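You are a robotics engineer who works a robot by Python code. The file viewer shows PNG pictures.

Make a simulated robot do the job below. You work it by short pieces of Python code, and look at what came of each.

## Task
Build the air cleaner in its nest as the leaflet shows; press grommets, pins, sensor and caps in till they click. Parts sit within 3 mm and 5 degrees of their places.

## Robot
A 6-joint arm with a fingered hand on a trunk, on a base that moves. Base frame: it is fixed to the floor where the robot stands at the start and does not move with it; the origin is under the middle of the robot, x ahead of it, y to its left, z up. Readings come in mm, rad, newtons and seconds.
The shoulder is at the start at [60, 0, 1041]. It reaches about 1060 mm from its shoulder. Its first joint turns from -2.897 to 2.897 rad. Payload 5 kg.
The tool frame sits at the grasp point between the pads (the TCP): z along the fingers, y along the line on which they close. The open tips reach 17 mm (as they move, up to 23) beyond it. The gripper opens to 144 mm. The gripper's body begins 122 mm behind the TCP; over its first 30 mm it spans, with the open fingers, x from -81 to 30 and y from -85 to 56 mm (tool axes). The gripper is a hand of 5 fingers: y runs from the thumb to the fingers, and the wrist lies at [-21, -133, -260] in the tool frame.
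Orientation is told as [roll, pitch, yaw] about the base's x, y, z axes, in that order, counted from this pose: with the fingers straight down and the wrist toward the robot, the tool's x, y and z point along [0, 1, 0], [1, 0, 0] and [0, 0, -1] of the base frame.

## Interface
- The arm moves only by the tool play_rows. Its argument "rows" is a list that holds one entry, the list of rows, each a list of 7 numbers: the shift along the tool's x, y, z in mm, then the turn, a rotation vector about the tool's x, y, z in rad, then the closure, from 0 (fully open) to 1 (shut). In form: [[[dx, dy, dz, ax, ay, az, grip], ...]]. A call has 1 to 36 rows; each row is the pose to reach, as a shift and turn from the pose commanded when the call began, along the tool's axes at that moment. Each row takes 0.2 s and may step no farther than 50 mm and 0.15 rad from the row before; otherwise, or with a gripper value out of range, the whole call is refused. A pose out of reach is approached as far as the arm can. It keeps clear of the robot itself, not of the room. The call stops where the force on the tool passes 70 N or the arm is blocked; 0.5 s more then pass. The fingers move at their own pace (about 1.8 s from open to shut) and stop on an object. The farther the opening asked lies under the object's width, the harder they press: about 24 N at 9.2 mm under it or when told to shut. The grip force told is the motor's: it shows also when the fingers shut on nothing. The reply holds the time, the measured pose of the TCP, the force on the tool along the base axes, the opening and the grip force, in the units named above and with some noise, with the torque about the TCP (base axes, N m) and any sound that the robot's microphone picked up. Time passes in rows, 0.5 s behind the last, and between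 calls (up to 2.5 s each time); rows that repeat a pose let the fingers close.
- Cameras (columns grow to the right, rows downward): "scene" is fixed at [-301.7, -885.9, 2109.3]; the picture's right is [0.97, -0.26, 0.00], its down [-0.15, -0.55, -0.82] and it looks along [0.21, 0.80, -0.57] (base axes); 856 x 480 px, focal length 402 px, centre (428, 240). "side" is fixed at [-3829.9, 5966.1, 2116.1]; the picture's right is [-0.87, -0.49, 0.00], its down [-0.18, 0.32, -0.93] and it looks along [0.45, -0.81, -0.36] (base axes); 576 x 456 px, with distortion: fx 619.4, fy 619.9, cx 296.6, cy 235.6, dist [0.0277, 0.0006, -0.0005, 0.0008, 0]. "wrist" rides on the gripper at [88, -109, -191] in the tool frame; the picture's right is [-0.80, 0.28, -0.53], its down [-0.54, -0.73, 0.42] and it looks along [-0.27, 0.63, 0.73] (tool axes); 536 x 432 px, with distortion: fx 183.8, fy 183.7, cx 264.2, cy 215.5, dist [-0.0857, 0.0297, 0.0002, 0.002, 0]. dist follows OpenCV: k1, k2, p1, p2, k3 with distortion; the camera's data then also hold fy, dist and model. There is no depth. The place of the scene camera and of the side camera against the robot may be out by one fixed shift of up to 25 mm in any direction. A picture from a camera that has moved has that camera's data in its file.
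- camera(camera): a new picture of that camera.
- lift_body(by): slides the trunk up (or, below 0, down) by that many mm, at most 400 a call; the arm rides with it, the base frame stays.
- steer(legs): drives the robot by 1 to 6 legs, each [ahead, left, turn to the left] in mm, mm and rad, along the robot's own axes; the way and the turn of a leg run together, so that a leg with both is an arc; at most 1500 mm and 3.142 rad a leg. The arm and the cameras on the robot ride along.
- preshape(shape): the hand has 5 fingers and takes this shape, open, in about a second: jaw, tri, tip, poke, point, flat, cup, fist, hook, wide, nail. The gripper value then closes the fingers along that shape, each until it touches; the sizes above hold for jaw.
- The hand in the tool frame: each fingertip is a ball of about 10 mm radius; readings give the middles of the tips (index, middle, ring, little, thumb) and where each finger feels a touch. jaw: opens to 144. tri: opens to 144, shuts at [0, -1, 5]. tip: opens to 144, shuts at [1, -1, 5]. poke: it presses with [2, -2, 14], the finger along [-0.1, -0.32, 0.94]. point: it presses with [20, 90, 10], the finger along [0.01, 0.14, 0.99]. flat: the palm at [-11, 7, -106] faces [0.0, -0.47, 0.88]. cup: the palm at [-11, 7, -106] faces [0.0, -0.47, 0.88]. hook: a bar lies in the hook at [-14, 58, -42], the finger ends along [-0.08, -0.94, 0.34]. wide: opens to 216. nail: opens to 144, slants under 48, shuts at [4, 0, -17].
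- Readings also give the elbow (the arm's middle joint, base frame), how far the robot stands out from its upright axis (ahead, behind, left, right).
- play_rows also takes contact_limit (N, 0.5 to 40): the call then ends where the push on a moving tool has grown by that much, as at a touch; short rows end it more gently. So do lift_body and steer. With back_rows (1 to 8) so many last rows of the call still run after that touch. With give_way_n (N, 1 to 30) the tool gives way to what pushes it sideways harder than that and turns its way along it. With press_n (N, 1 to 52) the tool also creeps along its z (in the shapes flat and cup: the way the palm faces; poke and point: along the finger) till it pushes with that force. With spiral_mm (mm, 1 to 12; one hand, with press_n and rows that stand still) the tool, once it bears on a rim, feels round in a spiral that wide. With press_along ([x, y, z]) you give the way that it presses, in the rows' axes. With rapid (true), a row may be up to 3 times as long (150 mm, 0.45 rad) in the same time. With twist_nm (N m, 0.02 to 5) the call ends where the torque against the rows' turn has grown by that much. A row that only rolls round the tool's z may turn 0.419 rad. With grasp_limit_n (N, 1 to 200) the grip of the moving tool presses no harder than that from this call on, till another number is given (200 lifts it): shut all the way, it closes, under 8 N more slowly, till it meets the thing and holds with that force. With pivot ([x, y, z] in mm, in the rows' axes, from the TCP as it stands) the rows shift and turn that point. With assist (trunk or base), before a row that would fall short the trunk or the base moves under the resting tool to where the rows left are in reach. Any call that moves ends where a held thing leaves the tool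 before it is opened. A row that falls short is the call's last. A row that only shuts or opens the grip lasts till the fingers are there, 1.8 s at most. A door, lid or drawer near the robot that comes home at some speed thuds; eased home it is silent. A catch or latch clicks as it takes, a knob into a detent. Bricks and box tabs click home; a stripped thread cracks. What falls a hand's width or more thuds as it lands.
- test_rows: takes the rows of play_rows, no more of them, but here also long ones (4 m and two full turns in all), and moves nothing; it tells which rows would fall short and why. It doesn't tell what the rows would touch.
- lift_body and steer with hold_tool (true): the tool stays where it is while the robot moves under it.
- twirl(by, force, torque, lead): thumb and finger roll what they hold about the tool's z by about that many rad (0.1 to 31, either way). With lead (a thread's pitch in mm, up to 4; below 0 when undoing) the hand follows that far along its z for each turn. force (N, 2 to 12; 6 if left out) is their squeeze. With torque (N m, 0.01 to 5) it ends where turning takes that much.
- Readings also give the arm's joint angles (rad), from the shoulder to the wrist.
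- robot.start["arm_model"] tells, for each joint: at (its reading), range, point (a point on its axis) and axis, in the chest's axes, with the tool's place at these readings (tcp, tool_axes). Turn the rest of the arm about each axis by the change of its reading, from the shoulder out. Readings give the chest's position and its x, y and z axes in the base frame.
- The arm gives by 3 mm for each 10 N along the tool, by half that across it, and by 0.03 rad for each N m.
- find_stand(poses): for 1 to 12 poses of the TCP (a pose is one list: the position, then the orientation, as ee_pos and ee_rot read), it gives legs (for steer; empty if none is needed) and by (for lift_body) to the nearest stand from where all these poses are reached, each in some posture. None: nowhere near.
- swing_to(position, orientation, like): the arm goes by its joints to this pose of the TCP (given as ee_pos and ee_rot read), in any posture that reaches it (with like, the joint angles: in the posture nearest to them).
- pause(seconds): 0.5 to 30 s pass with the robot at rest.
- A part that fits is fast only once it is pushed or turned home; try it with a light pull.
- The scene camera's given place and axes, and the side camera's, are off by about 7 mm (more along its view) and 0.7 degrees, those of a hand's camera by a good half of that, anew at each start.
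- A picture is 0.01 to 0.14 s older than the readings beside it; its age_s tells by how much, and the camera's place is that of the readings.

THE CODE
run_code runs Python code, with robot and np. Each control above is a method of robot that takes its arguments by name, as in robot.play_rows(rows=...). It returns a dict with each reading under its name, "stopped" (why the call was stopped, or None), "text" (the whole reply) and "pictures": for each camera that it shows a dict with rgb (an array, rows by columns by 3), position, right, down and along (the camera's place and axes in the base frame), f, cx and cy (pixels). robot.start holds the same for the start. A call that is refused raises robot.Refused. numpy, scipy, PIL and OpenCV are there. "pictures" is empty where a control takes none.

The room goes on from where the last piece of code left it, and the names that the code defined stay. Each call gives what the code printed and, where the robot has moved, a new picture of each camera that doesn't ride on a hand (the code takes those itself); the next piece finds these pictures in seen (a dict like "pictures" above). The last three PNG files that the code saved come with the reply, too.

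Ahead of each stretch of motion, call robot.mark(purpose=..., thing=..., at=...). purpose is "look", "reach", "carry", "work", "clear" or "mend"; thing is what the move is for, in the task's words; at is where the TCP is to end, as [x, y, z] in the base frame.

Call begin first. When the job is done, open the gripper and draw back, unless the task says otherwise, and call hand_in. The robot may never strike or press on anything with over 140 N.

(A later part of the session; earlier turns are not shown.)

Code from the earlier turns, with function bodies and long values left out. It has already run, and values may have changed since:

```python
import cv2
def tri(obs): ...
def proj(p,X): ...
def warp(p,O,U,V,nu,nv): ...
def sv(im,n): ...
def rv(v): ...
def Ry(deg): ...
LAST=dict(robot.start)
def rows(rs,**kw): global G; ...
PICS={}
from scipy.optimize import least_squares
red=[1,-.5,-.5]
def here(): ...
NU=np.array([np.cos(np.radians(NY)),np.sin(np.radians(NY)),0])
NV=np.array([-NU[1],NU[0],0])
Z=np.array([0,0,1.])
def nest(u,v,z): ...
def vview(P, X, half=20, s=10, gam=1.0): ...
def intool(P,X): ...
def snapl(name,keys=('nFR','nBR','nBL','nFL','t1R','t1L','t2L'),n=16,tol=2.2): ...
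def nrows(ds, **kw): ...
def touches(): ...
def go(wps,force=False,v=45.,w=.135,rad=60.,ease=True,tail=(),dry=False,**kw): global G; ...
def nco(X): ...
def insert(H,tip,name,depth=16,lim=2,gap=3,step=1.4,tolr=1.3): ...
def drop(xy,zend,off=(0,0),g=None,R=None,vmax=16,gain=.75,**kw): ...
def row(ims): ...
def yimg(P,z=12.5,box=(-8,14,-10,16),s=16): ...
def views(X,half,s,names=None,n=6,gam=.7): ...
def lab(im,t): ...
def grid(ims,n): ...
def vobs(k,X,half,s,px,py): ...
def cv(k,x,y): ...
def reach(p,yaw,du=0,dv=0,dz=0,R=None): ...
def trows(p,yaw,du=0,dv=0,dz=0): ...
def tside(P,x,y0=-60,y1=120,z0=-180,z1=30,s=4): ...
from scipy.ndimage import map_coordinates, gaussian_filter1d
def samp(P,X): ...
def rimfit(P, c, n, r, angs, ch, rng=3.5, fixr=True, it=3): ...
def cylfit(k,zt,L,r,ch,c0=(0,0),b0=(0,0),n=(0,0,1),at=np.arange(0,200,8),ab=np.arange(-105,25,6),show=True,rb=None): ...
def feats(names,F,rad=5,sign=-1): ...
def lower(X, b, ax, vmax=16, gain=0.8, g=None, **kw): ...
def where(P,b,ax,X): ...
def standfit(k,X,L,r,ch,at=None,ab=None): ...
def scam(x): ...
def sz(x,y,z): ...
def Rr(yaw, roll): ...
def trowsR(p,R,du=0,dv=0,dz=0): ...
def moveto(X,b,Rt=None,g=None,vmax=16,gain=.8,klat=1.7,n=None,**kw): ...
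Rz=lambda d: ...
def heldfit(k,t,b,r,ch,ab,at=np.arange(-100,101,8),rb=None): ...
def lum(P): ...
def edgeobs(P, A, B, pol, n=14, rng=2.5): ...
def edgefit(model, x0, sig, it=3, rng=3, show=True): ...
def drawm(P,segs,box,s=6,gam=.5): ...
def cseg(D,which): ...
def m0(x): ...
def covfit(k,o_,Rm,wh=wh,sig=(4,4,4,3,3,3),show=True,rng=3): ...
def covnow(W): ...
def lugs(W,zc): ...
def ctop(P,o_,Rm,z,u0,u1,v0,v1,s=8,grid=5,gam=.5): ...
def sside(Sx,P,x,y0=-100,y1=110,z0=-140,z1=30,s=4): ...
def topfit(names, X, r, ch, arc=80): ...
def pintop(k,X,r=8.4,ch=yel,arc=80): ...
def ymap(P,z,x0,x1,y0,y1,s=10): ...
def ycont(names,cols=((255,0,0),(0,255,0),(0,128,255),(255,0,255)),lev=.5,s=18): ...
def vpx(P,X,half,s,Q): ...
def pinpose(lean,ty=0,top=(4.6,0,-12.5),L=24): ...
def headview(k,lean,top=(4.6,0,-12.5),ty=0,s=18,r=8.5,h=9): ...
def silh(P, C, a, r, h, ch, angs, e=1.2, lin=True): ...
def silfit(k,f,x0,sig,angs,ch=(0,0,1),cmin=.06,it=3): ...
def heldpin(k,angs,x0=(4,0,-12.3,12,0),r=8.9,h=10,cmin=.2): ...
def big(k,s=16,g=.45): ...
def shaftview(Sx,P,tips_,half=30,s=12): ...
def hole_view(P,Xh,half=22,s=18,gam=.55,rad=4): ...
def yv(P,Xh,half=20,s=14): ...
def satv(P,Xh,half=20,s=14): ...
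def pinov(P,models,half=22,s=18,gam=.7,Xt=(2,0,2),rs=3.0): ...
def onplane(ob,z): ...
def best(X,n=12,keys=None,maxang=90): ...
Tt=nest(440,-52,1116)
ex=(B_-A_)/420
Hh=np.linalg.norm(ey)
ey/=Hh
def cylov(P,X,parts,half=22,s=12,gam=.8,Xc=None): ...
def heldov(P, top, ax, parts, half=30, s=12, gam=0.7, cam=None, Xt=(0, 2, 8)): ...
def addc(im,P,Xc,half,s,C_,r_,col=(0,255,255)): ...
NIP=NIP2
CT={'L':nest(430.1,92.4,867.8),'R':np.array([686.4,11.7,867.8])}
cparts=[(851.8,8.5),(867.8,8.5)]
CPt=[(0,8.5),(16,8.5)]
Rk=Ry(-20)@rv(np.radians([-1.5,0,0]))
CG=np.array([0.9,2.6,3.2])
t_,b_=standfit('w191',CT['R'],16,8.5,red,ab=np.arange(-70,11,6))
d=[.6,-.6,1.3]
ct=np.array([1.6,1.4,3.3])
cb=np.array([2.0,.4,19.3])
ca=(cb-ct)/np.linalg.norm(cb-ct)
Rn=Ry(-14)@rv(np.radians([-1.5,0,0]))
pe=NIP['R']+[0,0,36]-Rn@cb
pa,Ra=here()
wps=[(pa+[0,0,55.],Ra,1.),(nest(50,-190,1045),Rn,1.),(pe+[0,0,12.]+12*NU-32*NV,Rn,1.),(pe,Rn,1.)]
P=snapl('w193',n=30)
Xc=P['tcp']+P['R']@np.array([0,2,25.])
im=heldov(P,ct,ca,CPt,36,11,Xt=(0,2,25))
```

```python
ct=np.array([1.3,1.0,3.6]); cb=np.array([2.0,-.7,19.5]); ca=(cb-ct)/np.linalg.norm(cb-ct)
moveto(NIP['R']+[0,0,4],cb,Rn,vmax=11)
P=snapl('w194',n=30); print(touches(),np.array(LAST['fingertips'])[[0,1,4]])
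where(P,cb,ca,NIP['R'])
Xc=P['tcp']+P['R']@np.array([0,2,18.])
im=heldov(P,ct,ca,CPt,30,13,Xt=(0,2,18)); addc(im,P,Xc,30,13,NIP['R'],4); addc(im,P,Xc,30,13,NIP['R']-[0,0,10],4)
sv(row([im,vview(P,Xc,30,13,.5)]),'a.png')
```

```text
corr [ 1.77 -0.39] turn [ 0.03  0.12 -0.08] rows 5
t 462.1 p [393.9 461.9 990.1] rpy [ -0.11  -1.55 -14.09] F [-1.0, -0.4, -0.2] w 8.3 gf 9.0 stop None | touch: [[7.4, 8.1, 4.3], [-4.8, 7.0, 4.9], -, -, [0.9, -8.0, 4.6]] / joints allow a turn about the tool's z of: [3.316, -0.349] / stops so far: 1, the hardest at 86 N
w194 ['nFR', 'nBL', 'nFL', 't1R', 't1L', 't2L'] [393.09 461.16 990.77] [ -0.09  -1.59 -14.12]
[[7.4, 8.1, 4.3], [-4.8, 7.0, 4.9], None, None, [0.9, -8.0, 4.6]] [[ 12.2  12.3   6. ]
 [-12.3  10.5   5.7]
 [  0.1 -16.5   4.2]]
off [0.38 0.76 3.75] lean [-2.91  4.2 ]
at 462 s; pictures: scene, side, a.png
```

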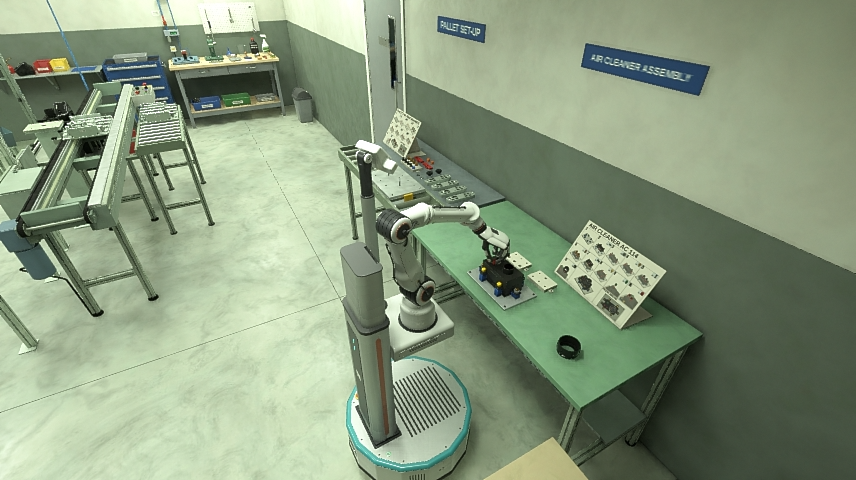

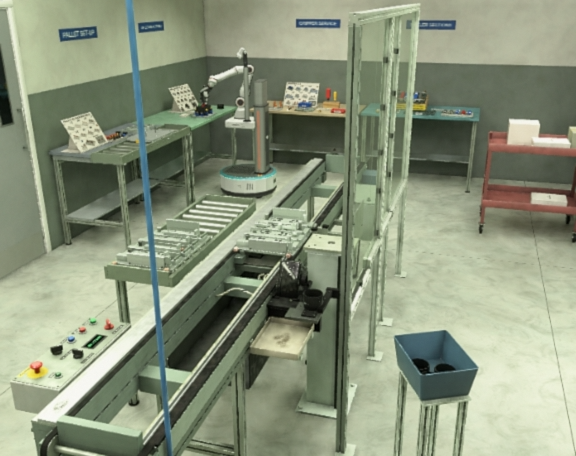

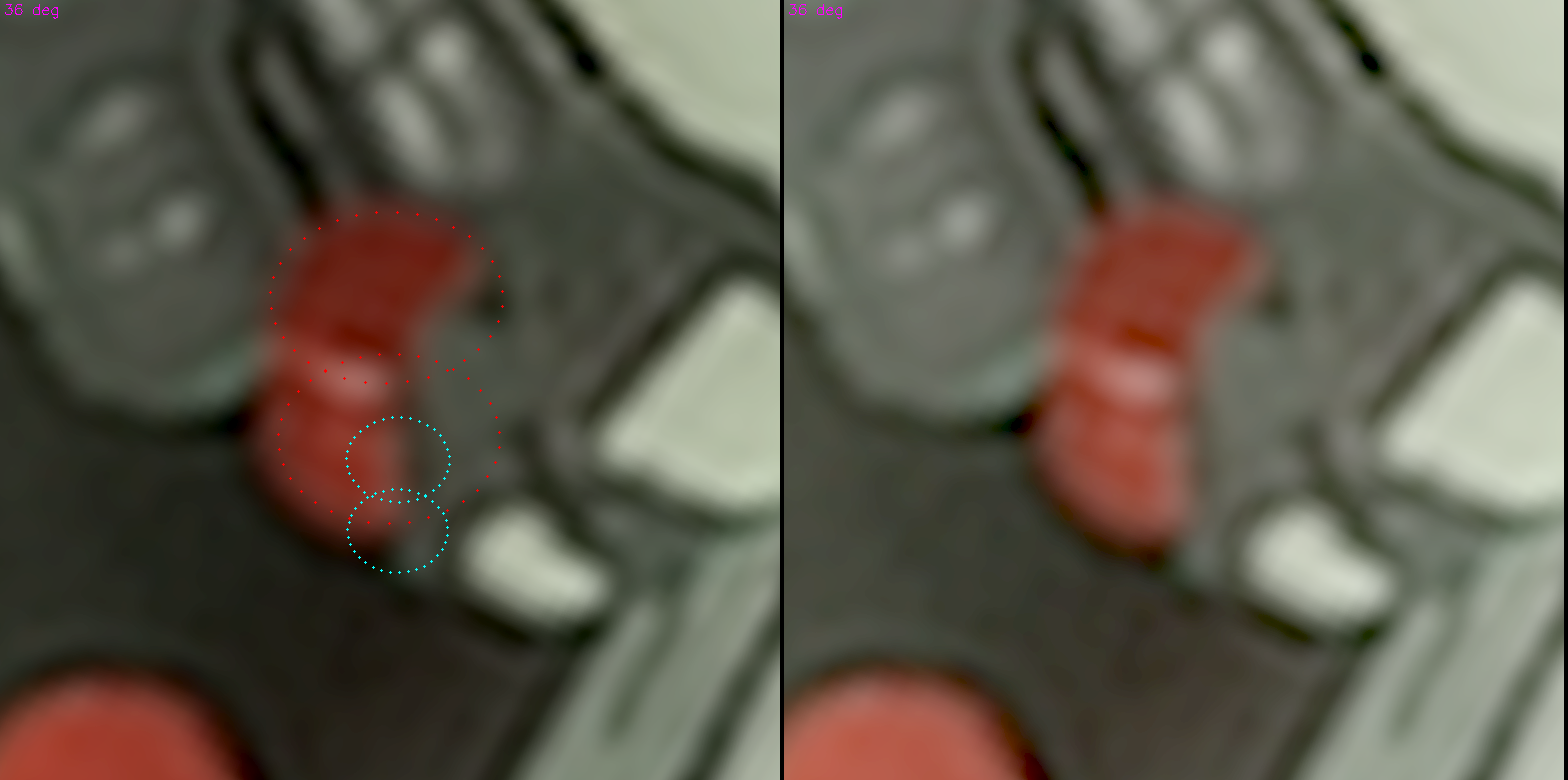

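```python
nrows([(-.1,-.5,-1.2,1)]+[(-.2,-.6,-d,1) for d in np.arange(3,9.5,1.6)]+[(-.4,-.4,-11,1),(-.7,-.2,-12.4,1)],contact_limit=4)
P=snapl('w195',n=20); print(touches(),np.array(LAST['fingertips'])[[0,1,4]],LAST['ft_torque'])
where(P,cb,ca,NIP['R'])
im=vview(P,NIP['R'],26,14,.7)
for z in (957,973): addc(im,P,NIP['R'],26,14,np.r_[NIP['R'][:2],z],8.5)
sv(im,'a.png')
```

```text
t 464.1 p [392.8 461.8 978.5] rpy [ -0.11  -1.6  -14.04] F [0.9, -0.3, 0.3] w 8.3 gf 8.8 stop None | touch: [[6.7, 8.4, 4.9], [-5.1, 6.9, 5.7], -, -, [1.0, -7.5, 4.8]] / joints allow a turn about the tool's z of: [3.316, -0.349] / stops so far: 1, the hardest at 86 N
w195 ['nFR', 'nBL', 'nFL', 't1R', 't1L', 't2L'] [392.08 461.05 979.75] [ -0.1   -1.61 -14.06]
[[6.7, 8.4, 4.9], [-5.1, 6.9, 5.7], None, None, [1.0, -7.5, 4.8]] [[ 12.1  14.3   5.8]
 [-12.3  10.5   5.7]
 [  0.1 -16.5   4.2]] [-0.03, -0.03, 0.0]
off [-0.63  0.87 -7.27] lean [-2.9   4.18]
at 464 s; pictures: scene, side, a.png
```

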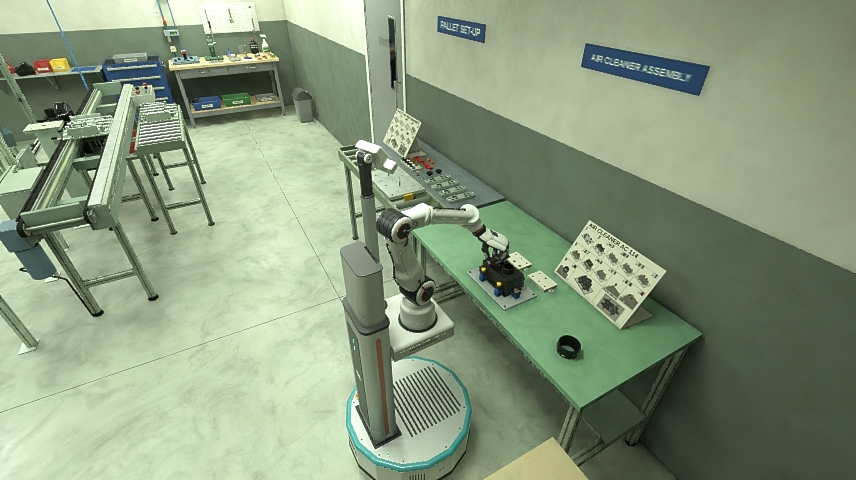

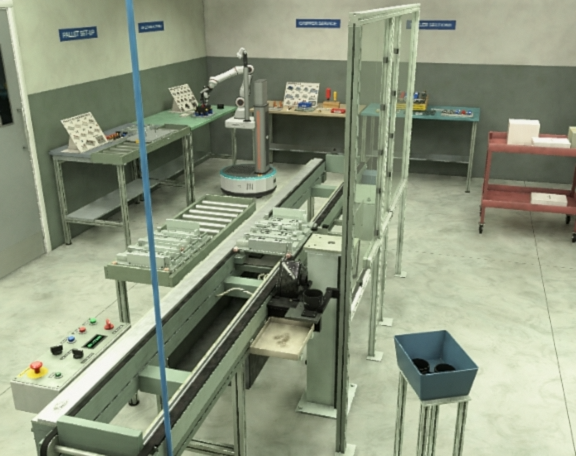

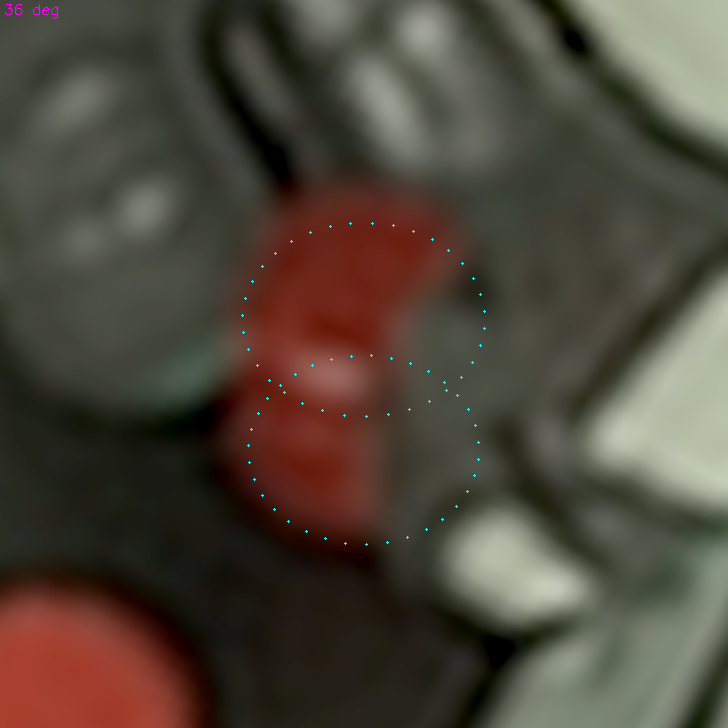

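```python
robot.mark(purpose='work',thing='red cap 2',at=[float(x) for x in here()[0]-[0,0,3]])
nrows([(0,0,-.7,1),(0,0,-1.4,1)]+[(0,0,-d,1) for d in np.arange(2.5,16.5,1.3)],grasp_limit_n=22,contact_limit=23)
P=snapl('w196',n=20); print(touches(),np.array(LAST['fingertips'])[[0,1,4]],LAST['ft_torque'])
where(P,cb,ca,NIP['R'])
im=vview(P,NIP['R'],26,14,.7)
for z in (957,973): addc(im,P,NIP['R'],26,14,np.r_[NIP['R'][:2],z],8.5)
sv(im,'a.png')
```

```text
t 467.3 p [392.6 461.6 976.1] rpy [  0.23  -1.95 -14.04] F [-1.5, -1.4, 4.3] w 6.2 gf 22.1 stop stopped in row 13: the force on the tool changed by as much as was asked; the commanded pose now lies on the row's line, as far along as the tool got | touch: [[8.4, 7.1, 5.1], [-7.5, 5.1, 4.1], -, -, [0.7, -7.2, 5.4]] / joints allow a turn about the tool's z of: [3.316, -0.349] / heard: snap / stops so far: 1, the hardest at 86 N / stopped in row 13: the force on the tool changed by as much as was asked; the commanded pose now lies on the row's line, as far along as the tool got
w196 ['nFR', 'nBL', 'nFL', 't1R', 't1L', 't2L'] [392.44 461.05 976.7 ] [  0.24  -1.96 -13.95]
[[8.4, 7.1, 5.1], [-7.5, 5.1, 4.1], None, None, [0.7, -7.2, 5.4]] [[ 13.3  12.5   4.6]
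 [-13.1   8.9   4.1]
 [ -0.1 -15.2   3.9]] [0.03, 0.04, -0.02]
off [ -0.13   0.85 -10.31] lean [-2.45  4.32]
at 467 s; pictures: scene, side, a.png
```

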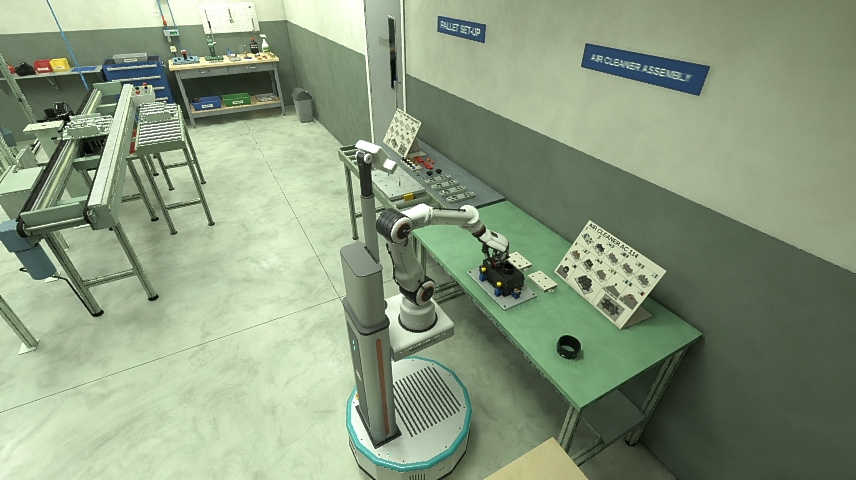

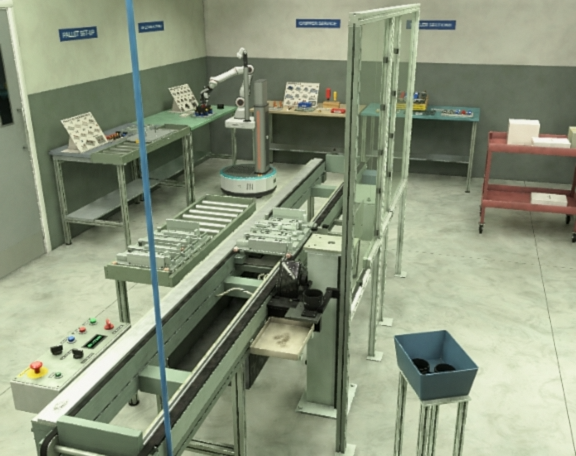

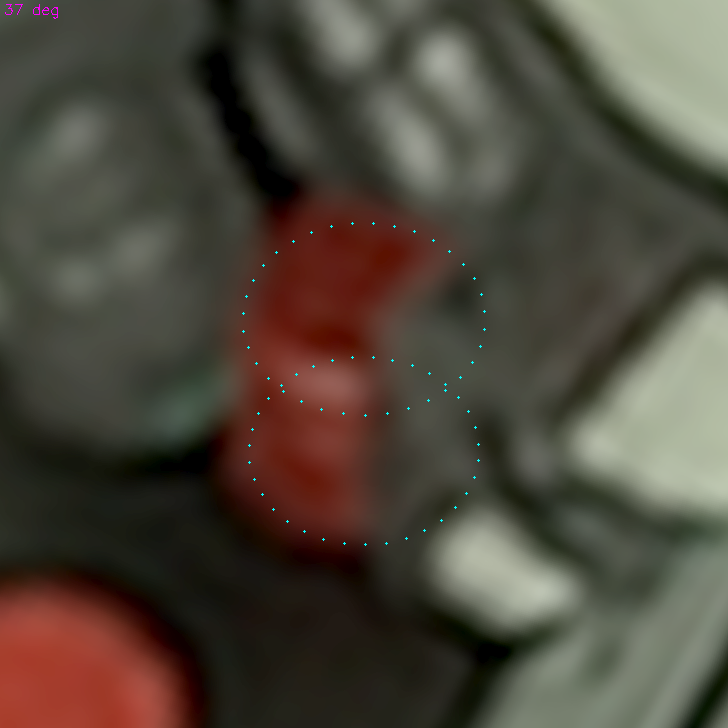

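```python
RG=np.array([495,5,875.])
b=best(RG,30); print(b)
ks=[k for _,k,_,_ in b]
pick=[];seenp=[]
for k in ks+['w190','w191']:
    c_p=PICS[k]['position']
    if all(np.linalg.norm(c_p-q)>25 for q in seenp): pick.append(k); seenp.append(c_p)
print(pick)
sv(grid([lab(vview(PICS[k],RG,68,3,.5),k) for k in pick[:12]],4),'a.png')
```

```text
[(358, 'w27', [15, 62], 54), (373, 'w22', [21, 99], 49), (376, 'w31', [23, 99], 49), (471, 'w80', [390, 354], 62), (476, 'w2', [342, 365], 47), (477, 'w77a', [382, 353], 61), (477, 'w77b', [385, 353], 61), (477, 'w78', [384, 352], 61), (477, 'w79', [384, 352], 61), (487, 'w125', [451, 309], 66), (487, 'w126', [451, 309], 66), (489, 'w76', [371, 351], 59), (493, 'w81', [367, 350], 58), (501, 'w124', [431, 308], 63), (506, 'w127', [425, 311], 62), (549, 'w135', [281, 134], 63), (549, 'w138', [415, 218], 69), (551, 'w6', [341, 381], 52), (552, 'w134', [280, 136], 62), (553, 'w131', [280, 137], 62), (553, 'w132', [280, 137], 62), (553, 'w133', [280, 137], 62), (554, 'w122', [391, 312], 58), (554, 'w123', [391, 312], 58), (557, 'w130', [279, 139], 62), (560, 'w137', [404, 224], 66), (565, 'w139', [399, 226], 65), (574, 'w136', [272, 148], 58), (575, 'w88', [381, 301], 65), (583, 'w128', [276, 153], 58)]
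['w27', 'w22', 'w80', 'w2', 'w125', 'w76', 'w124', 'w135', 'w138', 'w6', 'w122', 'w137', 'w136', 'w88', 'w190', 'w191']
at 467 s; pictures: a.png
```

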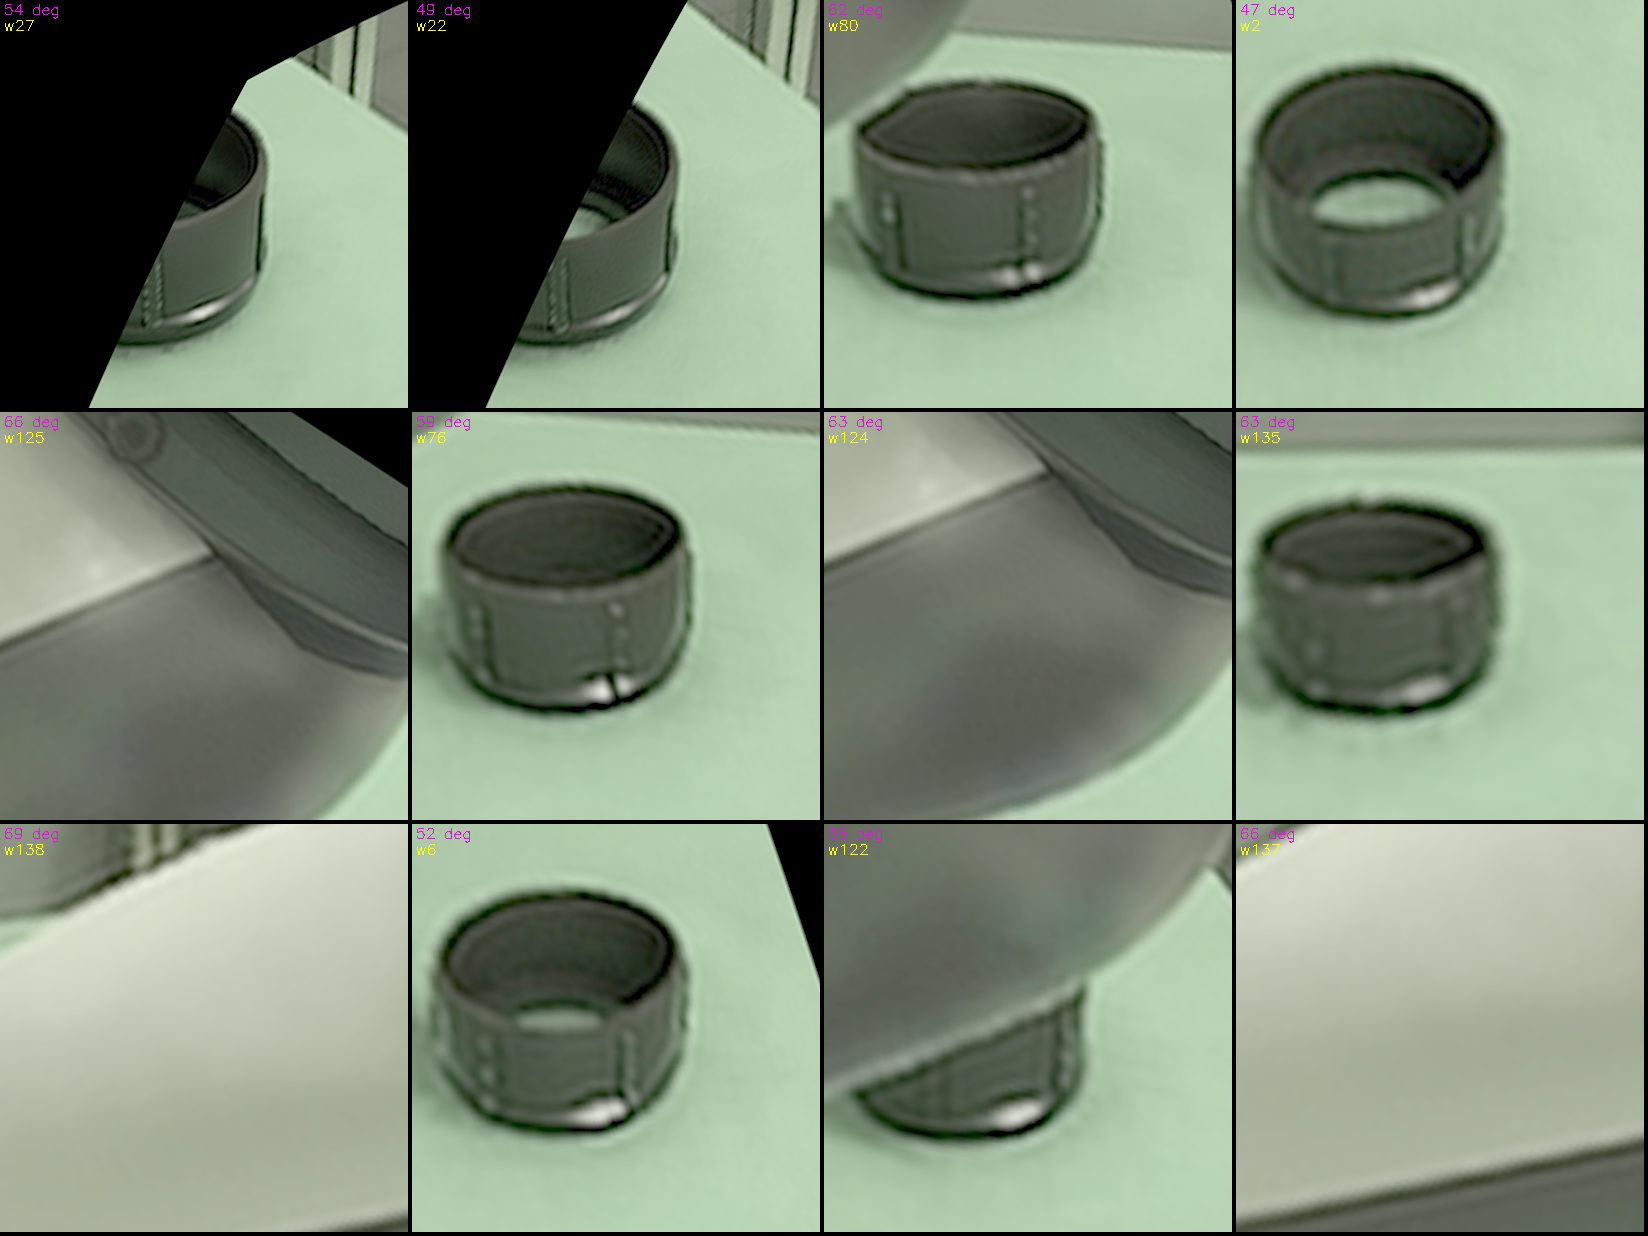

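```python
dark=np.array([-.33,-.34,-.33])
Xr=topfit(['w2','w6','w76','w135','w94','w128'],np.array([500,12,896.]),40,dark,arc=70); Xr=topfit(['w2','w6','w76','w135','w94','w128'],Xr,40,dark,arc=70); print(Xr)
rp=[(852,40),(Xr[2],40),(852,28)]
ims=[lab(cylov(PICS[k],Xr,rp,62,4,.5),k) for k in ('w2','w6','w190','w191','w83','w108')]
sv(grid(ims,3),'a.png')
ims=[warp(PICS['w190'],Tt+ex*255+ey*Hh*.68,ex/5,ey/5,800,520),warp(PICS['w190'],Tt+ex*110+ey*Hh*.68,ex/5,ey/5,800,520),warp(PICS['w172'],Tt+ex*255+ey*Hh*.68,ex/5,ey/5,800,520),warp(PICS['w172'],Tt+ex*90+ey*Hh*.68,ex/5,ey/5,800,520)]
sv(grid(ims,2),'b.png')
```

```text
[ -26.88 -437.91  894.85] 38.73 2.18
[ -22.21 -434.49  900.07] 37.96 2.24
[505.06   9.99 900.07]
at 467 s; pictures: a.png, b.png
```

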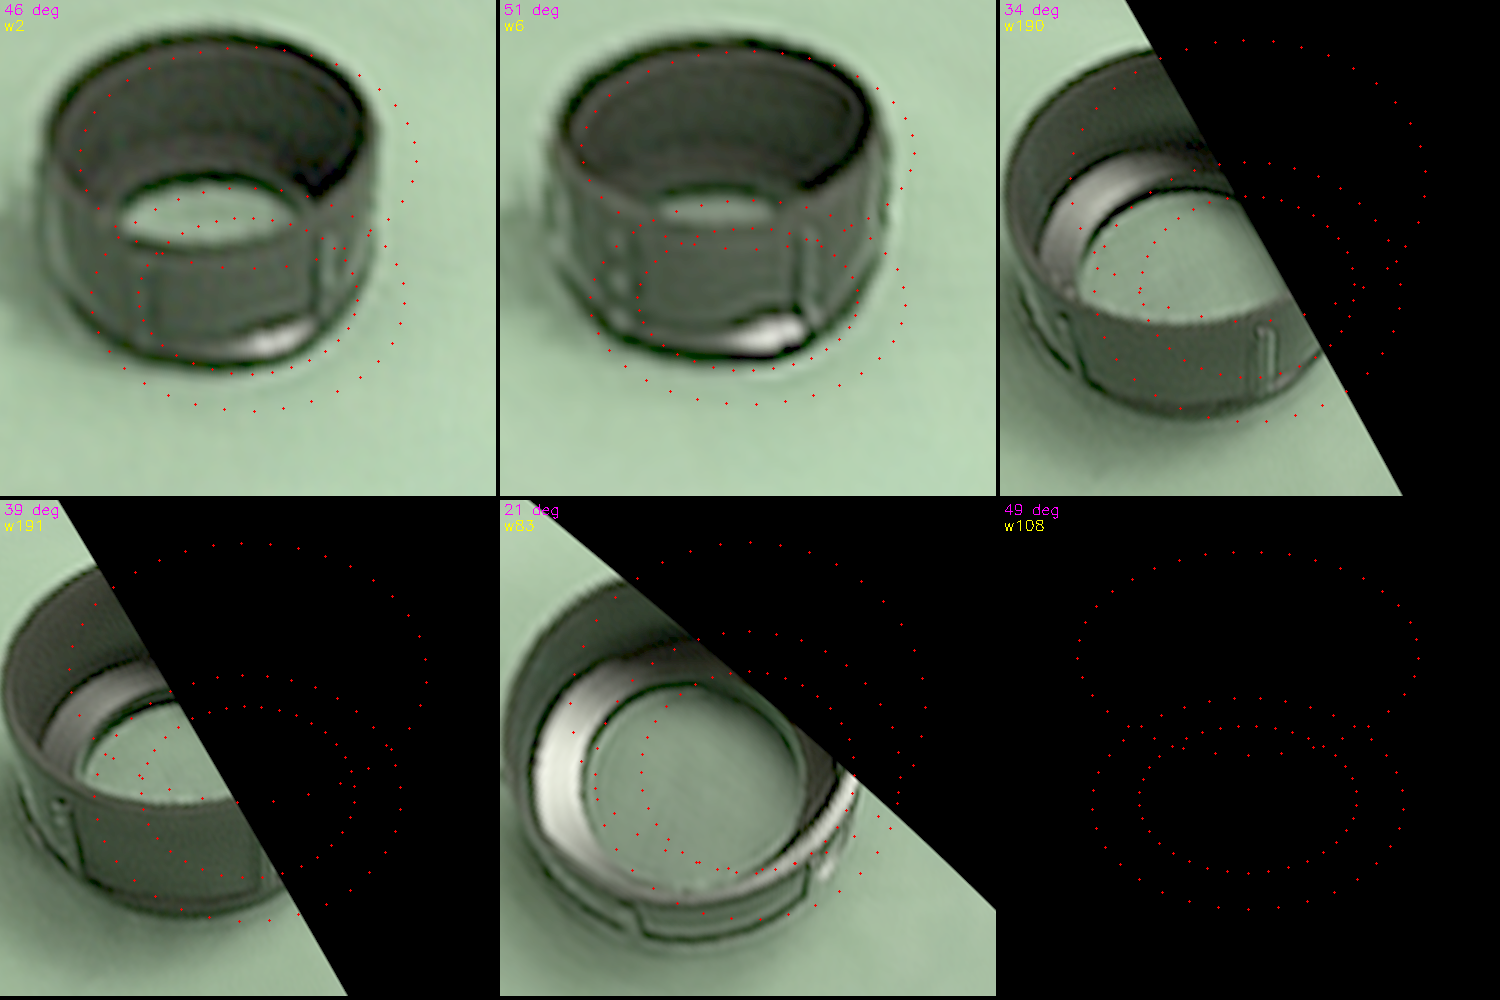

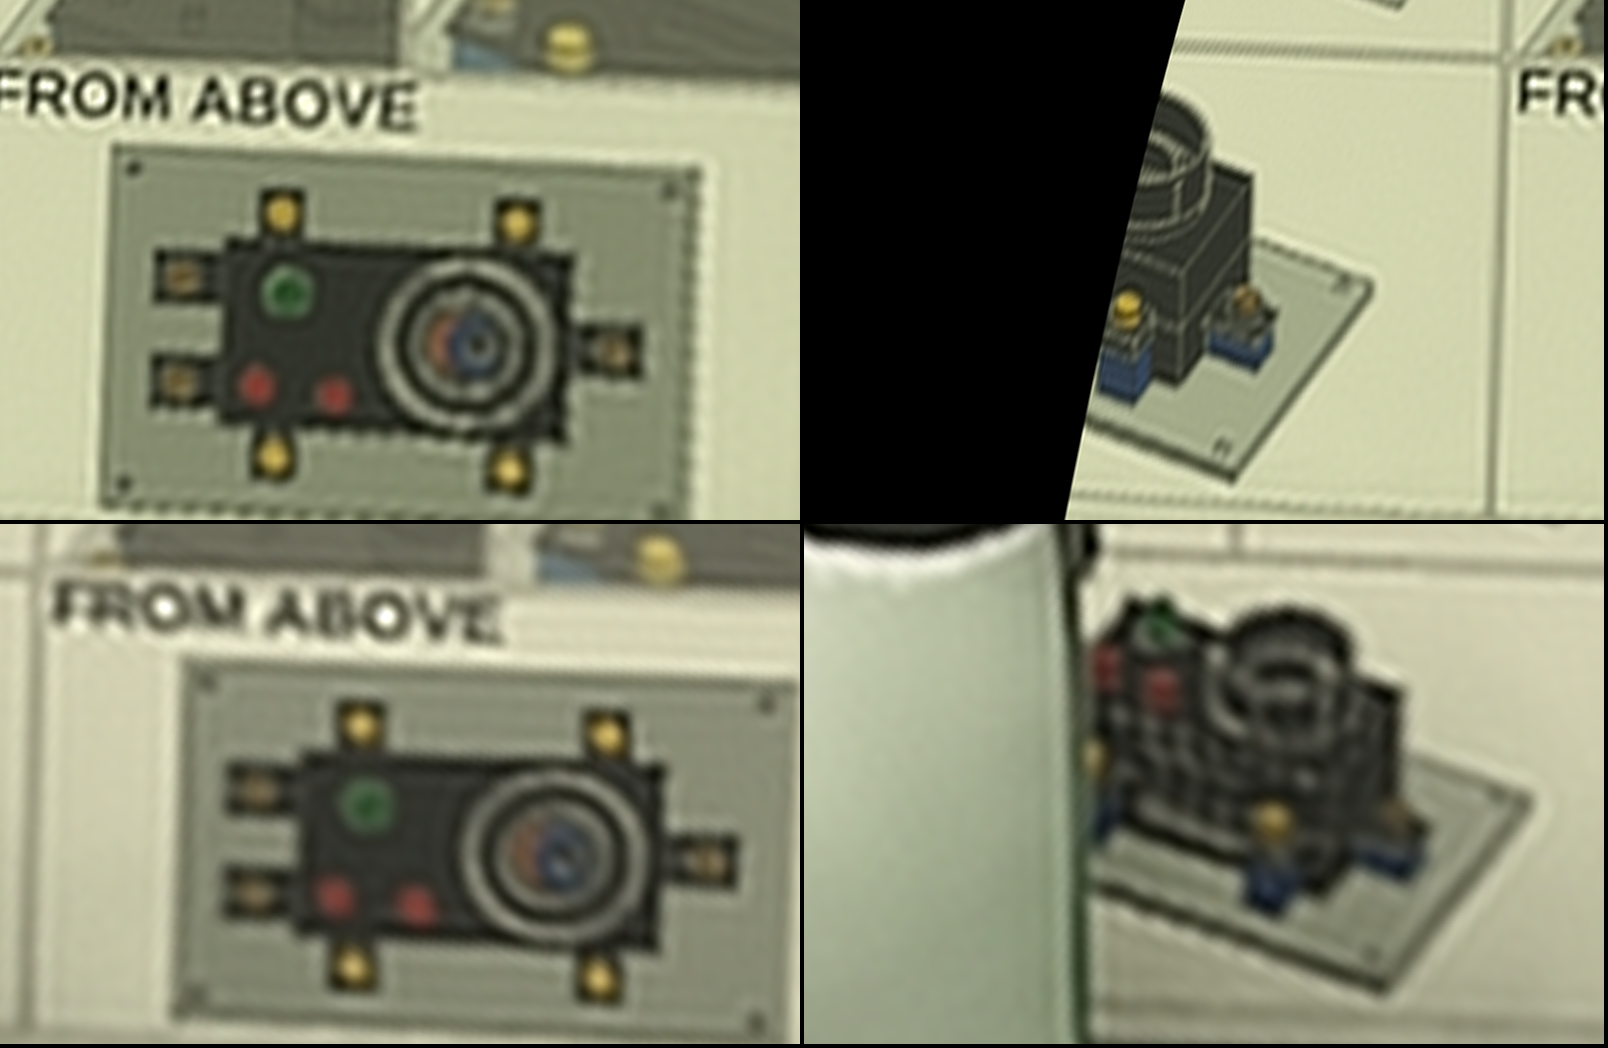

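```python
Xc=np.array([Xr[0],Xr[1],np.mean([p[0] for p in rp])])
X0,e=tri([vobs('w2',Xc,62,4,211.5,145),vobs('w6',Xc,62,4,220,136),vobs('w190',Xc,62,4,182,185)]); print(X0,e)
def circfit(names,X,r,ch,angs_rel,rng=3.5,fitz=True):
    X=np.array(X,float)
    for it in range(4):
        E=[]
        for k in names:
            Pk=PICS[k]; d=Pk['position']-X; a0=np.arctan2(d[1],d[0])
            for t in a0+np.radians(angs_rel):
                D=np.array([np.cos(t),np.sin(t),0]); rs=np.arange(-rng,rng,.1)+r; Q=X+rs[:,None]*D; u=proj(Pk,Q)
                if u[:,0].min()<3 or u[:,0].max()>532 or u[:,1].min()<3 or u[:,1].max()>428: continue
                g=-gaussian_filter1d(samp(Pk,Q)@np.array(ch),5,order=1)
                if g.max()<.8: continue
                E.append((Pk['position'],Q[g.argmax()]-Pk['position']))
        C=np.array([e[0] for e in E]); Dd=np.array([e[1] for e in E]); z0=X[2]
        f=lambda x:np.r_[np.linalg.norm((C+Dd*((x[2]-C[:,2])/Dd[:,2])[:,None])[:,:2]-x[:2],axis=1)-x[3],(x[2]-z0)*(0.001 if fitz else 100)]
        s=least_squares(f,[*X,r],loss='soft_l1',f_scale=.3); X=s.x[:3]; r=s.x[3]
    print(X,nco(X),round(r,2),round(float(s.fun.std()),2),len(E)); return X,r
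Xr,rr_=circfit(['w2','w6','w76','w135','w190','w191','w83'],X0,40,dark,180+np.arange(-85,86,5))
Xf,rf_=circfit(['w2','w6','w76','w135','w190','w191','w83','w22'],np.r_[Xr[:2],853.5],40,dark,np.arange(-60,61,5),fitz=False)
rp=[(852,rf_),(Xr[2],rr_),(852,27.5)]
ims=[lab(cylov(PICS[k],Xr,rp,55,4.5,.5),k) for k in ('w2','w6','w190','w191','w83','w22')]
sv(grid(ims,3),'a.png')
OUT=nest(1,-38,984)
keys=[k for k in PICS if k[0]=='w' and k[1:].isdigit() and int(k[1:])>=129]
b=best(OUT,80,keys); pick=[];seenp=[]
for _,k,_,_ in b:
    c_p=PICS[k]['position']
    if all(np.linalg.norm(c_p-q)>30 for q in seenp): pick.append(k); seenp.append(c_p)
print(pick)
sv(grid([lab(cylov(PICS[k],OUT,[(957,27),(984,27)],45,4,.5),k) for k in pick[:15]],5),'b.png')
```

```text
[515.94  -0.95 891.83] [0.46 0.64 0.37]
[516.31  -0.   897.3 ] [ -13.48 -446.75  897.3 ] 40.86 0.91 178
[516.48   1.26 853.5 ] [ -13.04 -445.55  853.5 ] 40.17 0.97 180
['w156', 'w149', 'w135', 'w150', 'w170', 'w151', 'w137', 'w136', 'w166', 'w142', 'w146', 'w171', 'w178', 'w196', 'w140', 'w176', 'w185', 'w193', 'w189']
at 467 s; pictures: a.png, b.png
```

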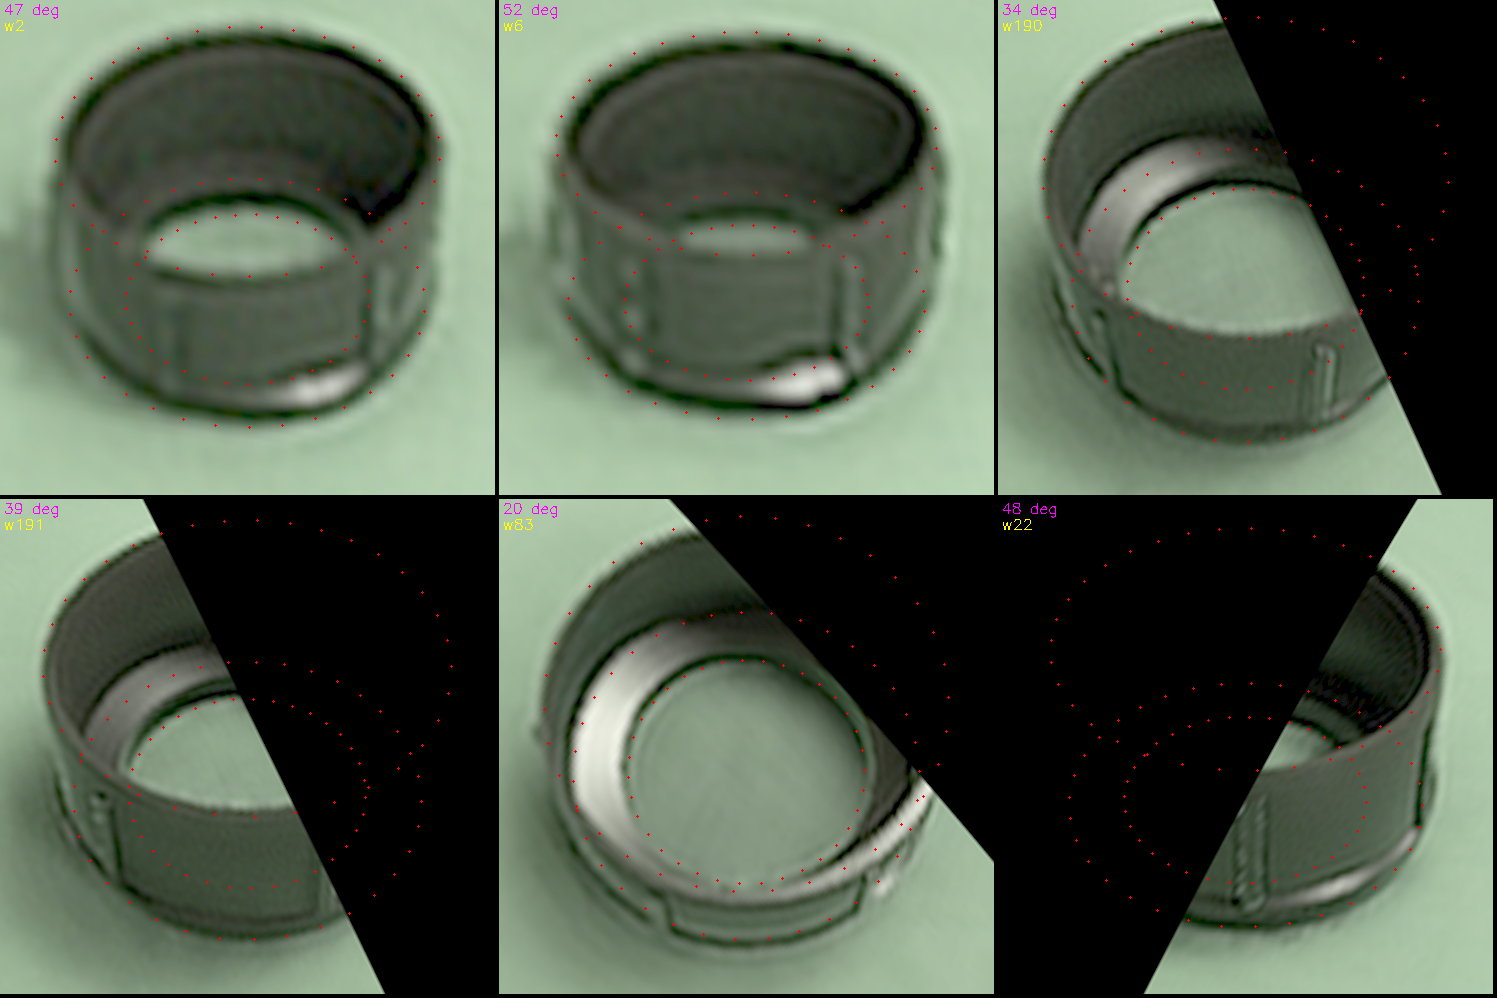

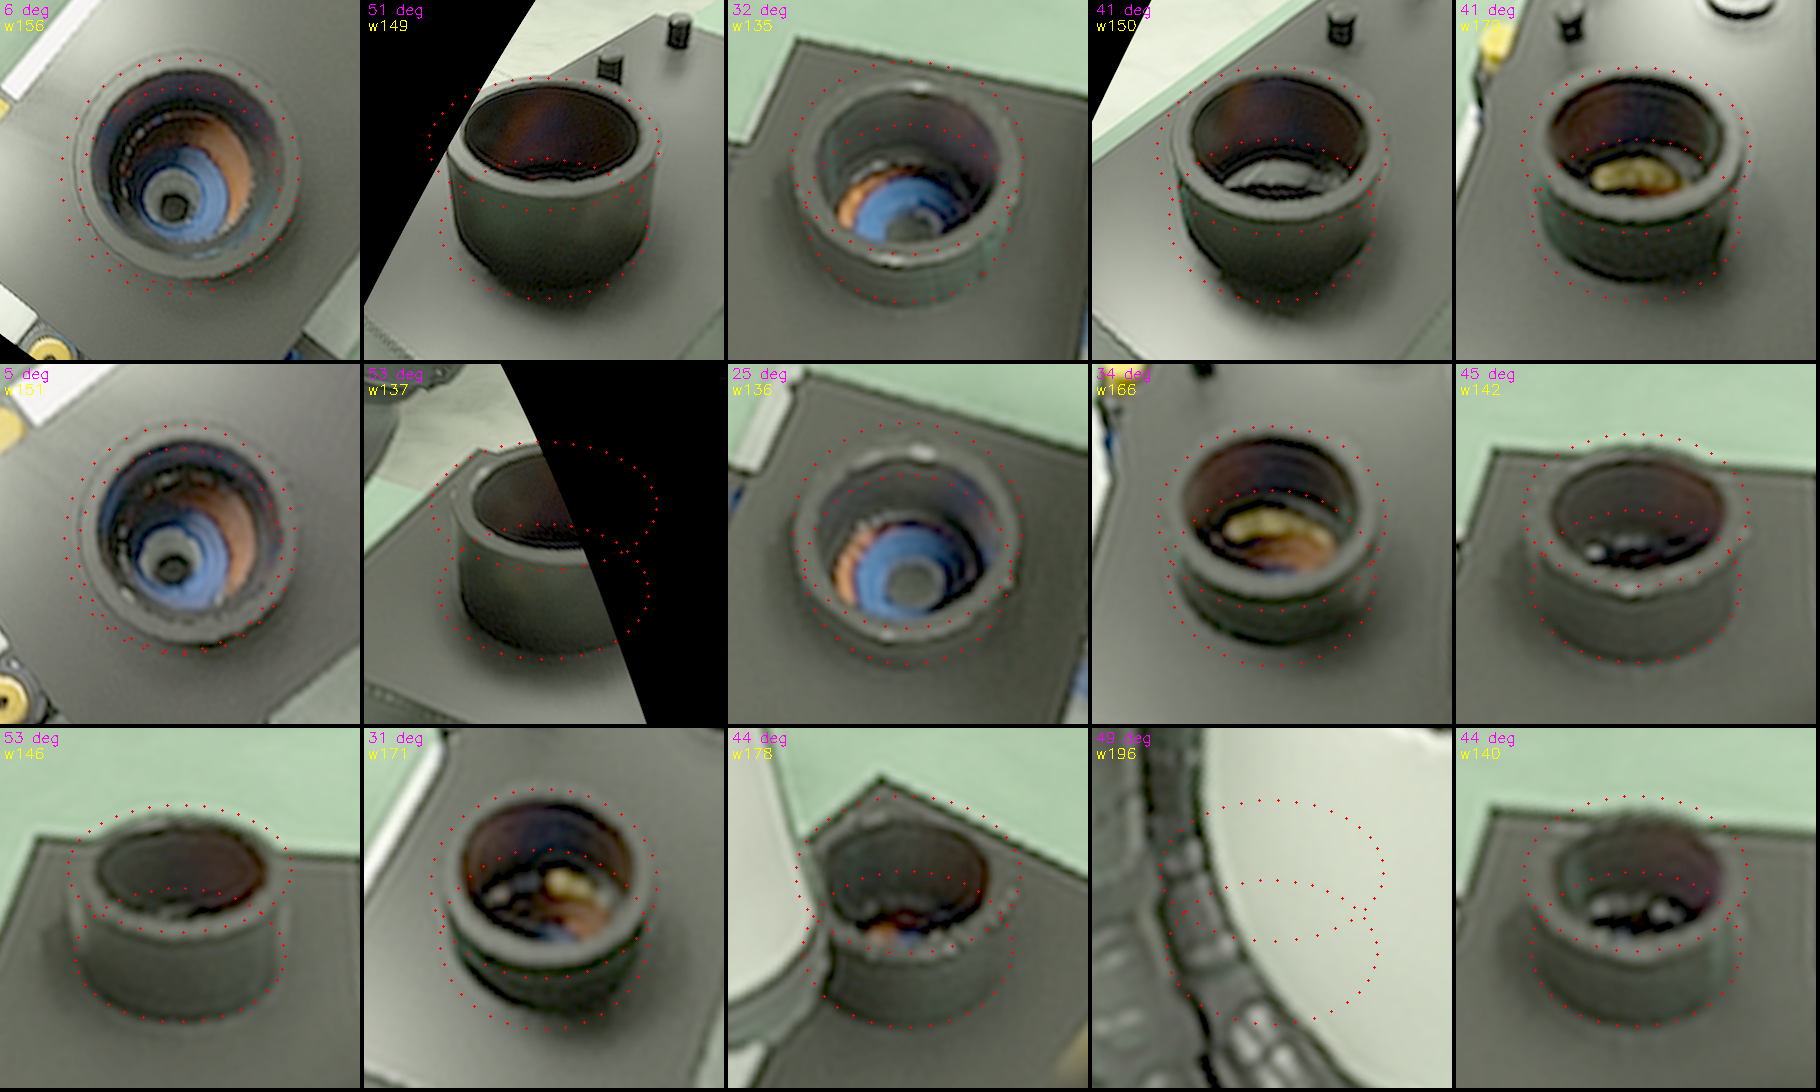

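```python
Xo,ro=circfit(['w156','w151','w149','w150','w170','w166','w171','w142','w146','w135','w136'],nest(1,-36.5,984),20.5,dark,np.arange(0,360,8),rng=2.5)
sv(grid([lab(cylov(PICS[k],Xo,[(957,25),(Xo[2],25),(Xo[2],ro)],36,5.5,.5),k) for k in ('w156','w151','w149','w150','w170','w171','w146','w135')],4),'a.png')
# unwrap the ring's outside
def unwrap(Pk,X,r,z0,z1,s=4):
    d=Pk['position']-X; a0=np.degrees(np.arctan2(d[1],d[0])); A=np.arange(0,360,.25); Zs=np.arange(z1,z0,-1/s)
    Q=np.stack([X[0]+r*np.cos(np.radians(A))[None]+0*Zs[:,None],X[1]+r*np.sin(np.radians(A))[None]+0*Zs[:,None],Zs[:,None]+0*A[None]],-1)
    V=samp(Pk,Q.reshape(-1,3)).reshape(len(Zs),len(A),3); V[:,np.abs((A-a0+180)%360-180)>80]=0
    im=np.ascontiguousarray((255*(np.clip(V,0,255)/255)**.45).astype(np.uint8))
    for a in range(0,360,30): cv2.putText(im,str(a),(a*4,12),0,.45,(255,0,255),1); cv2.line(im,(a*4,0),(a*4,18),(255,0,255),1)
    return im
sv(np.vstack([unwrap(PICS[k],np.array([516.4,.5,0]),41,853,895) for k in ('w190','w191','w22','w27','w2','w80')]),'b.png')
```

```text
[437.59 404.4  984.79] [  0.3  -34.99 984.79] 21.35 0.64 465
at 467 s; pictures: a.png, b.png
```

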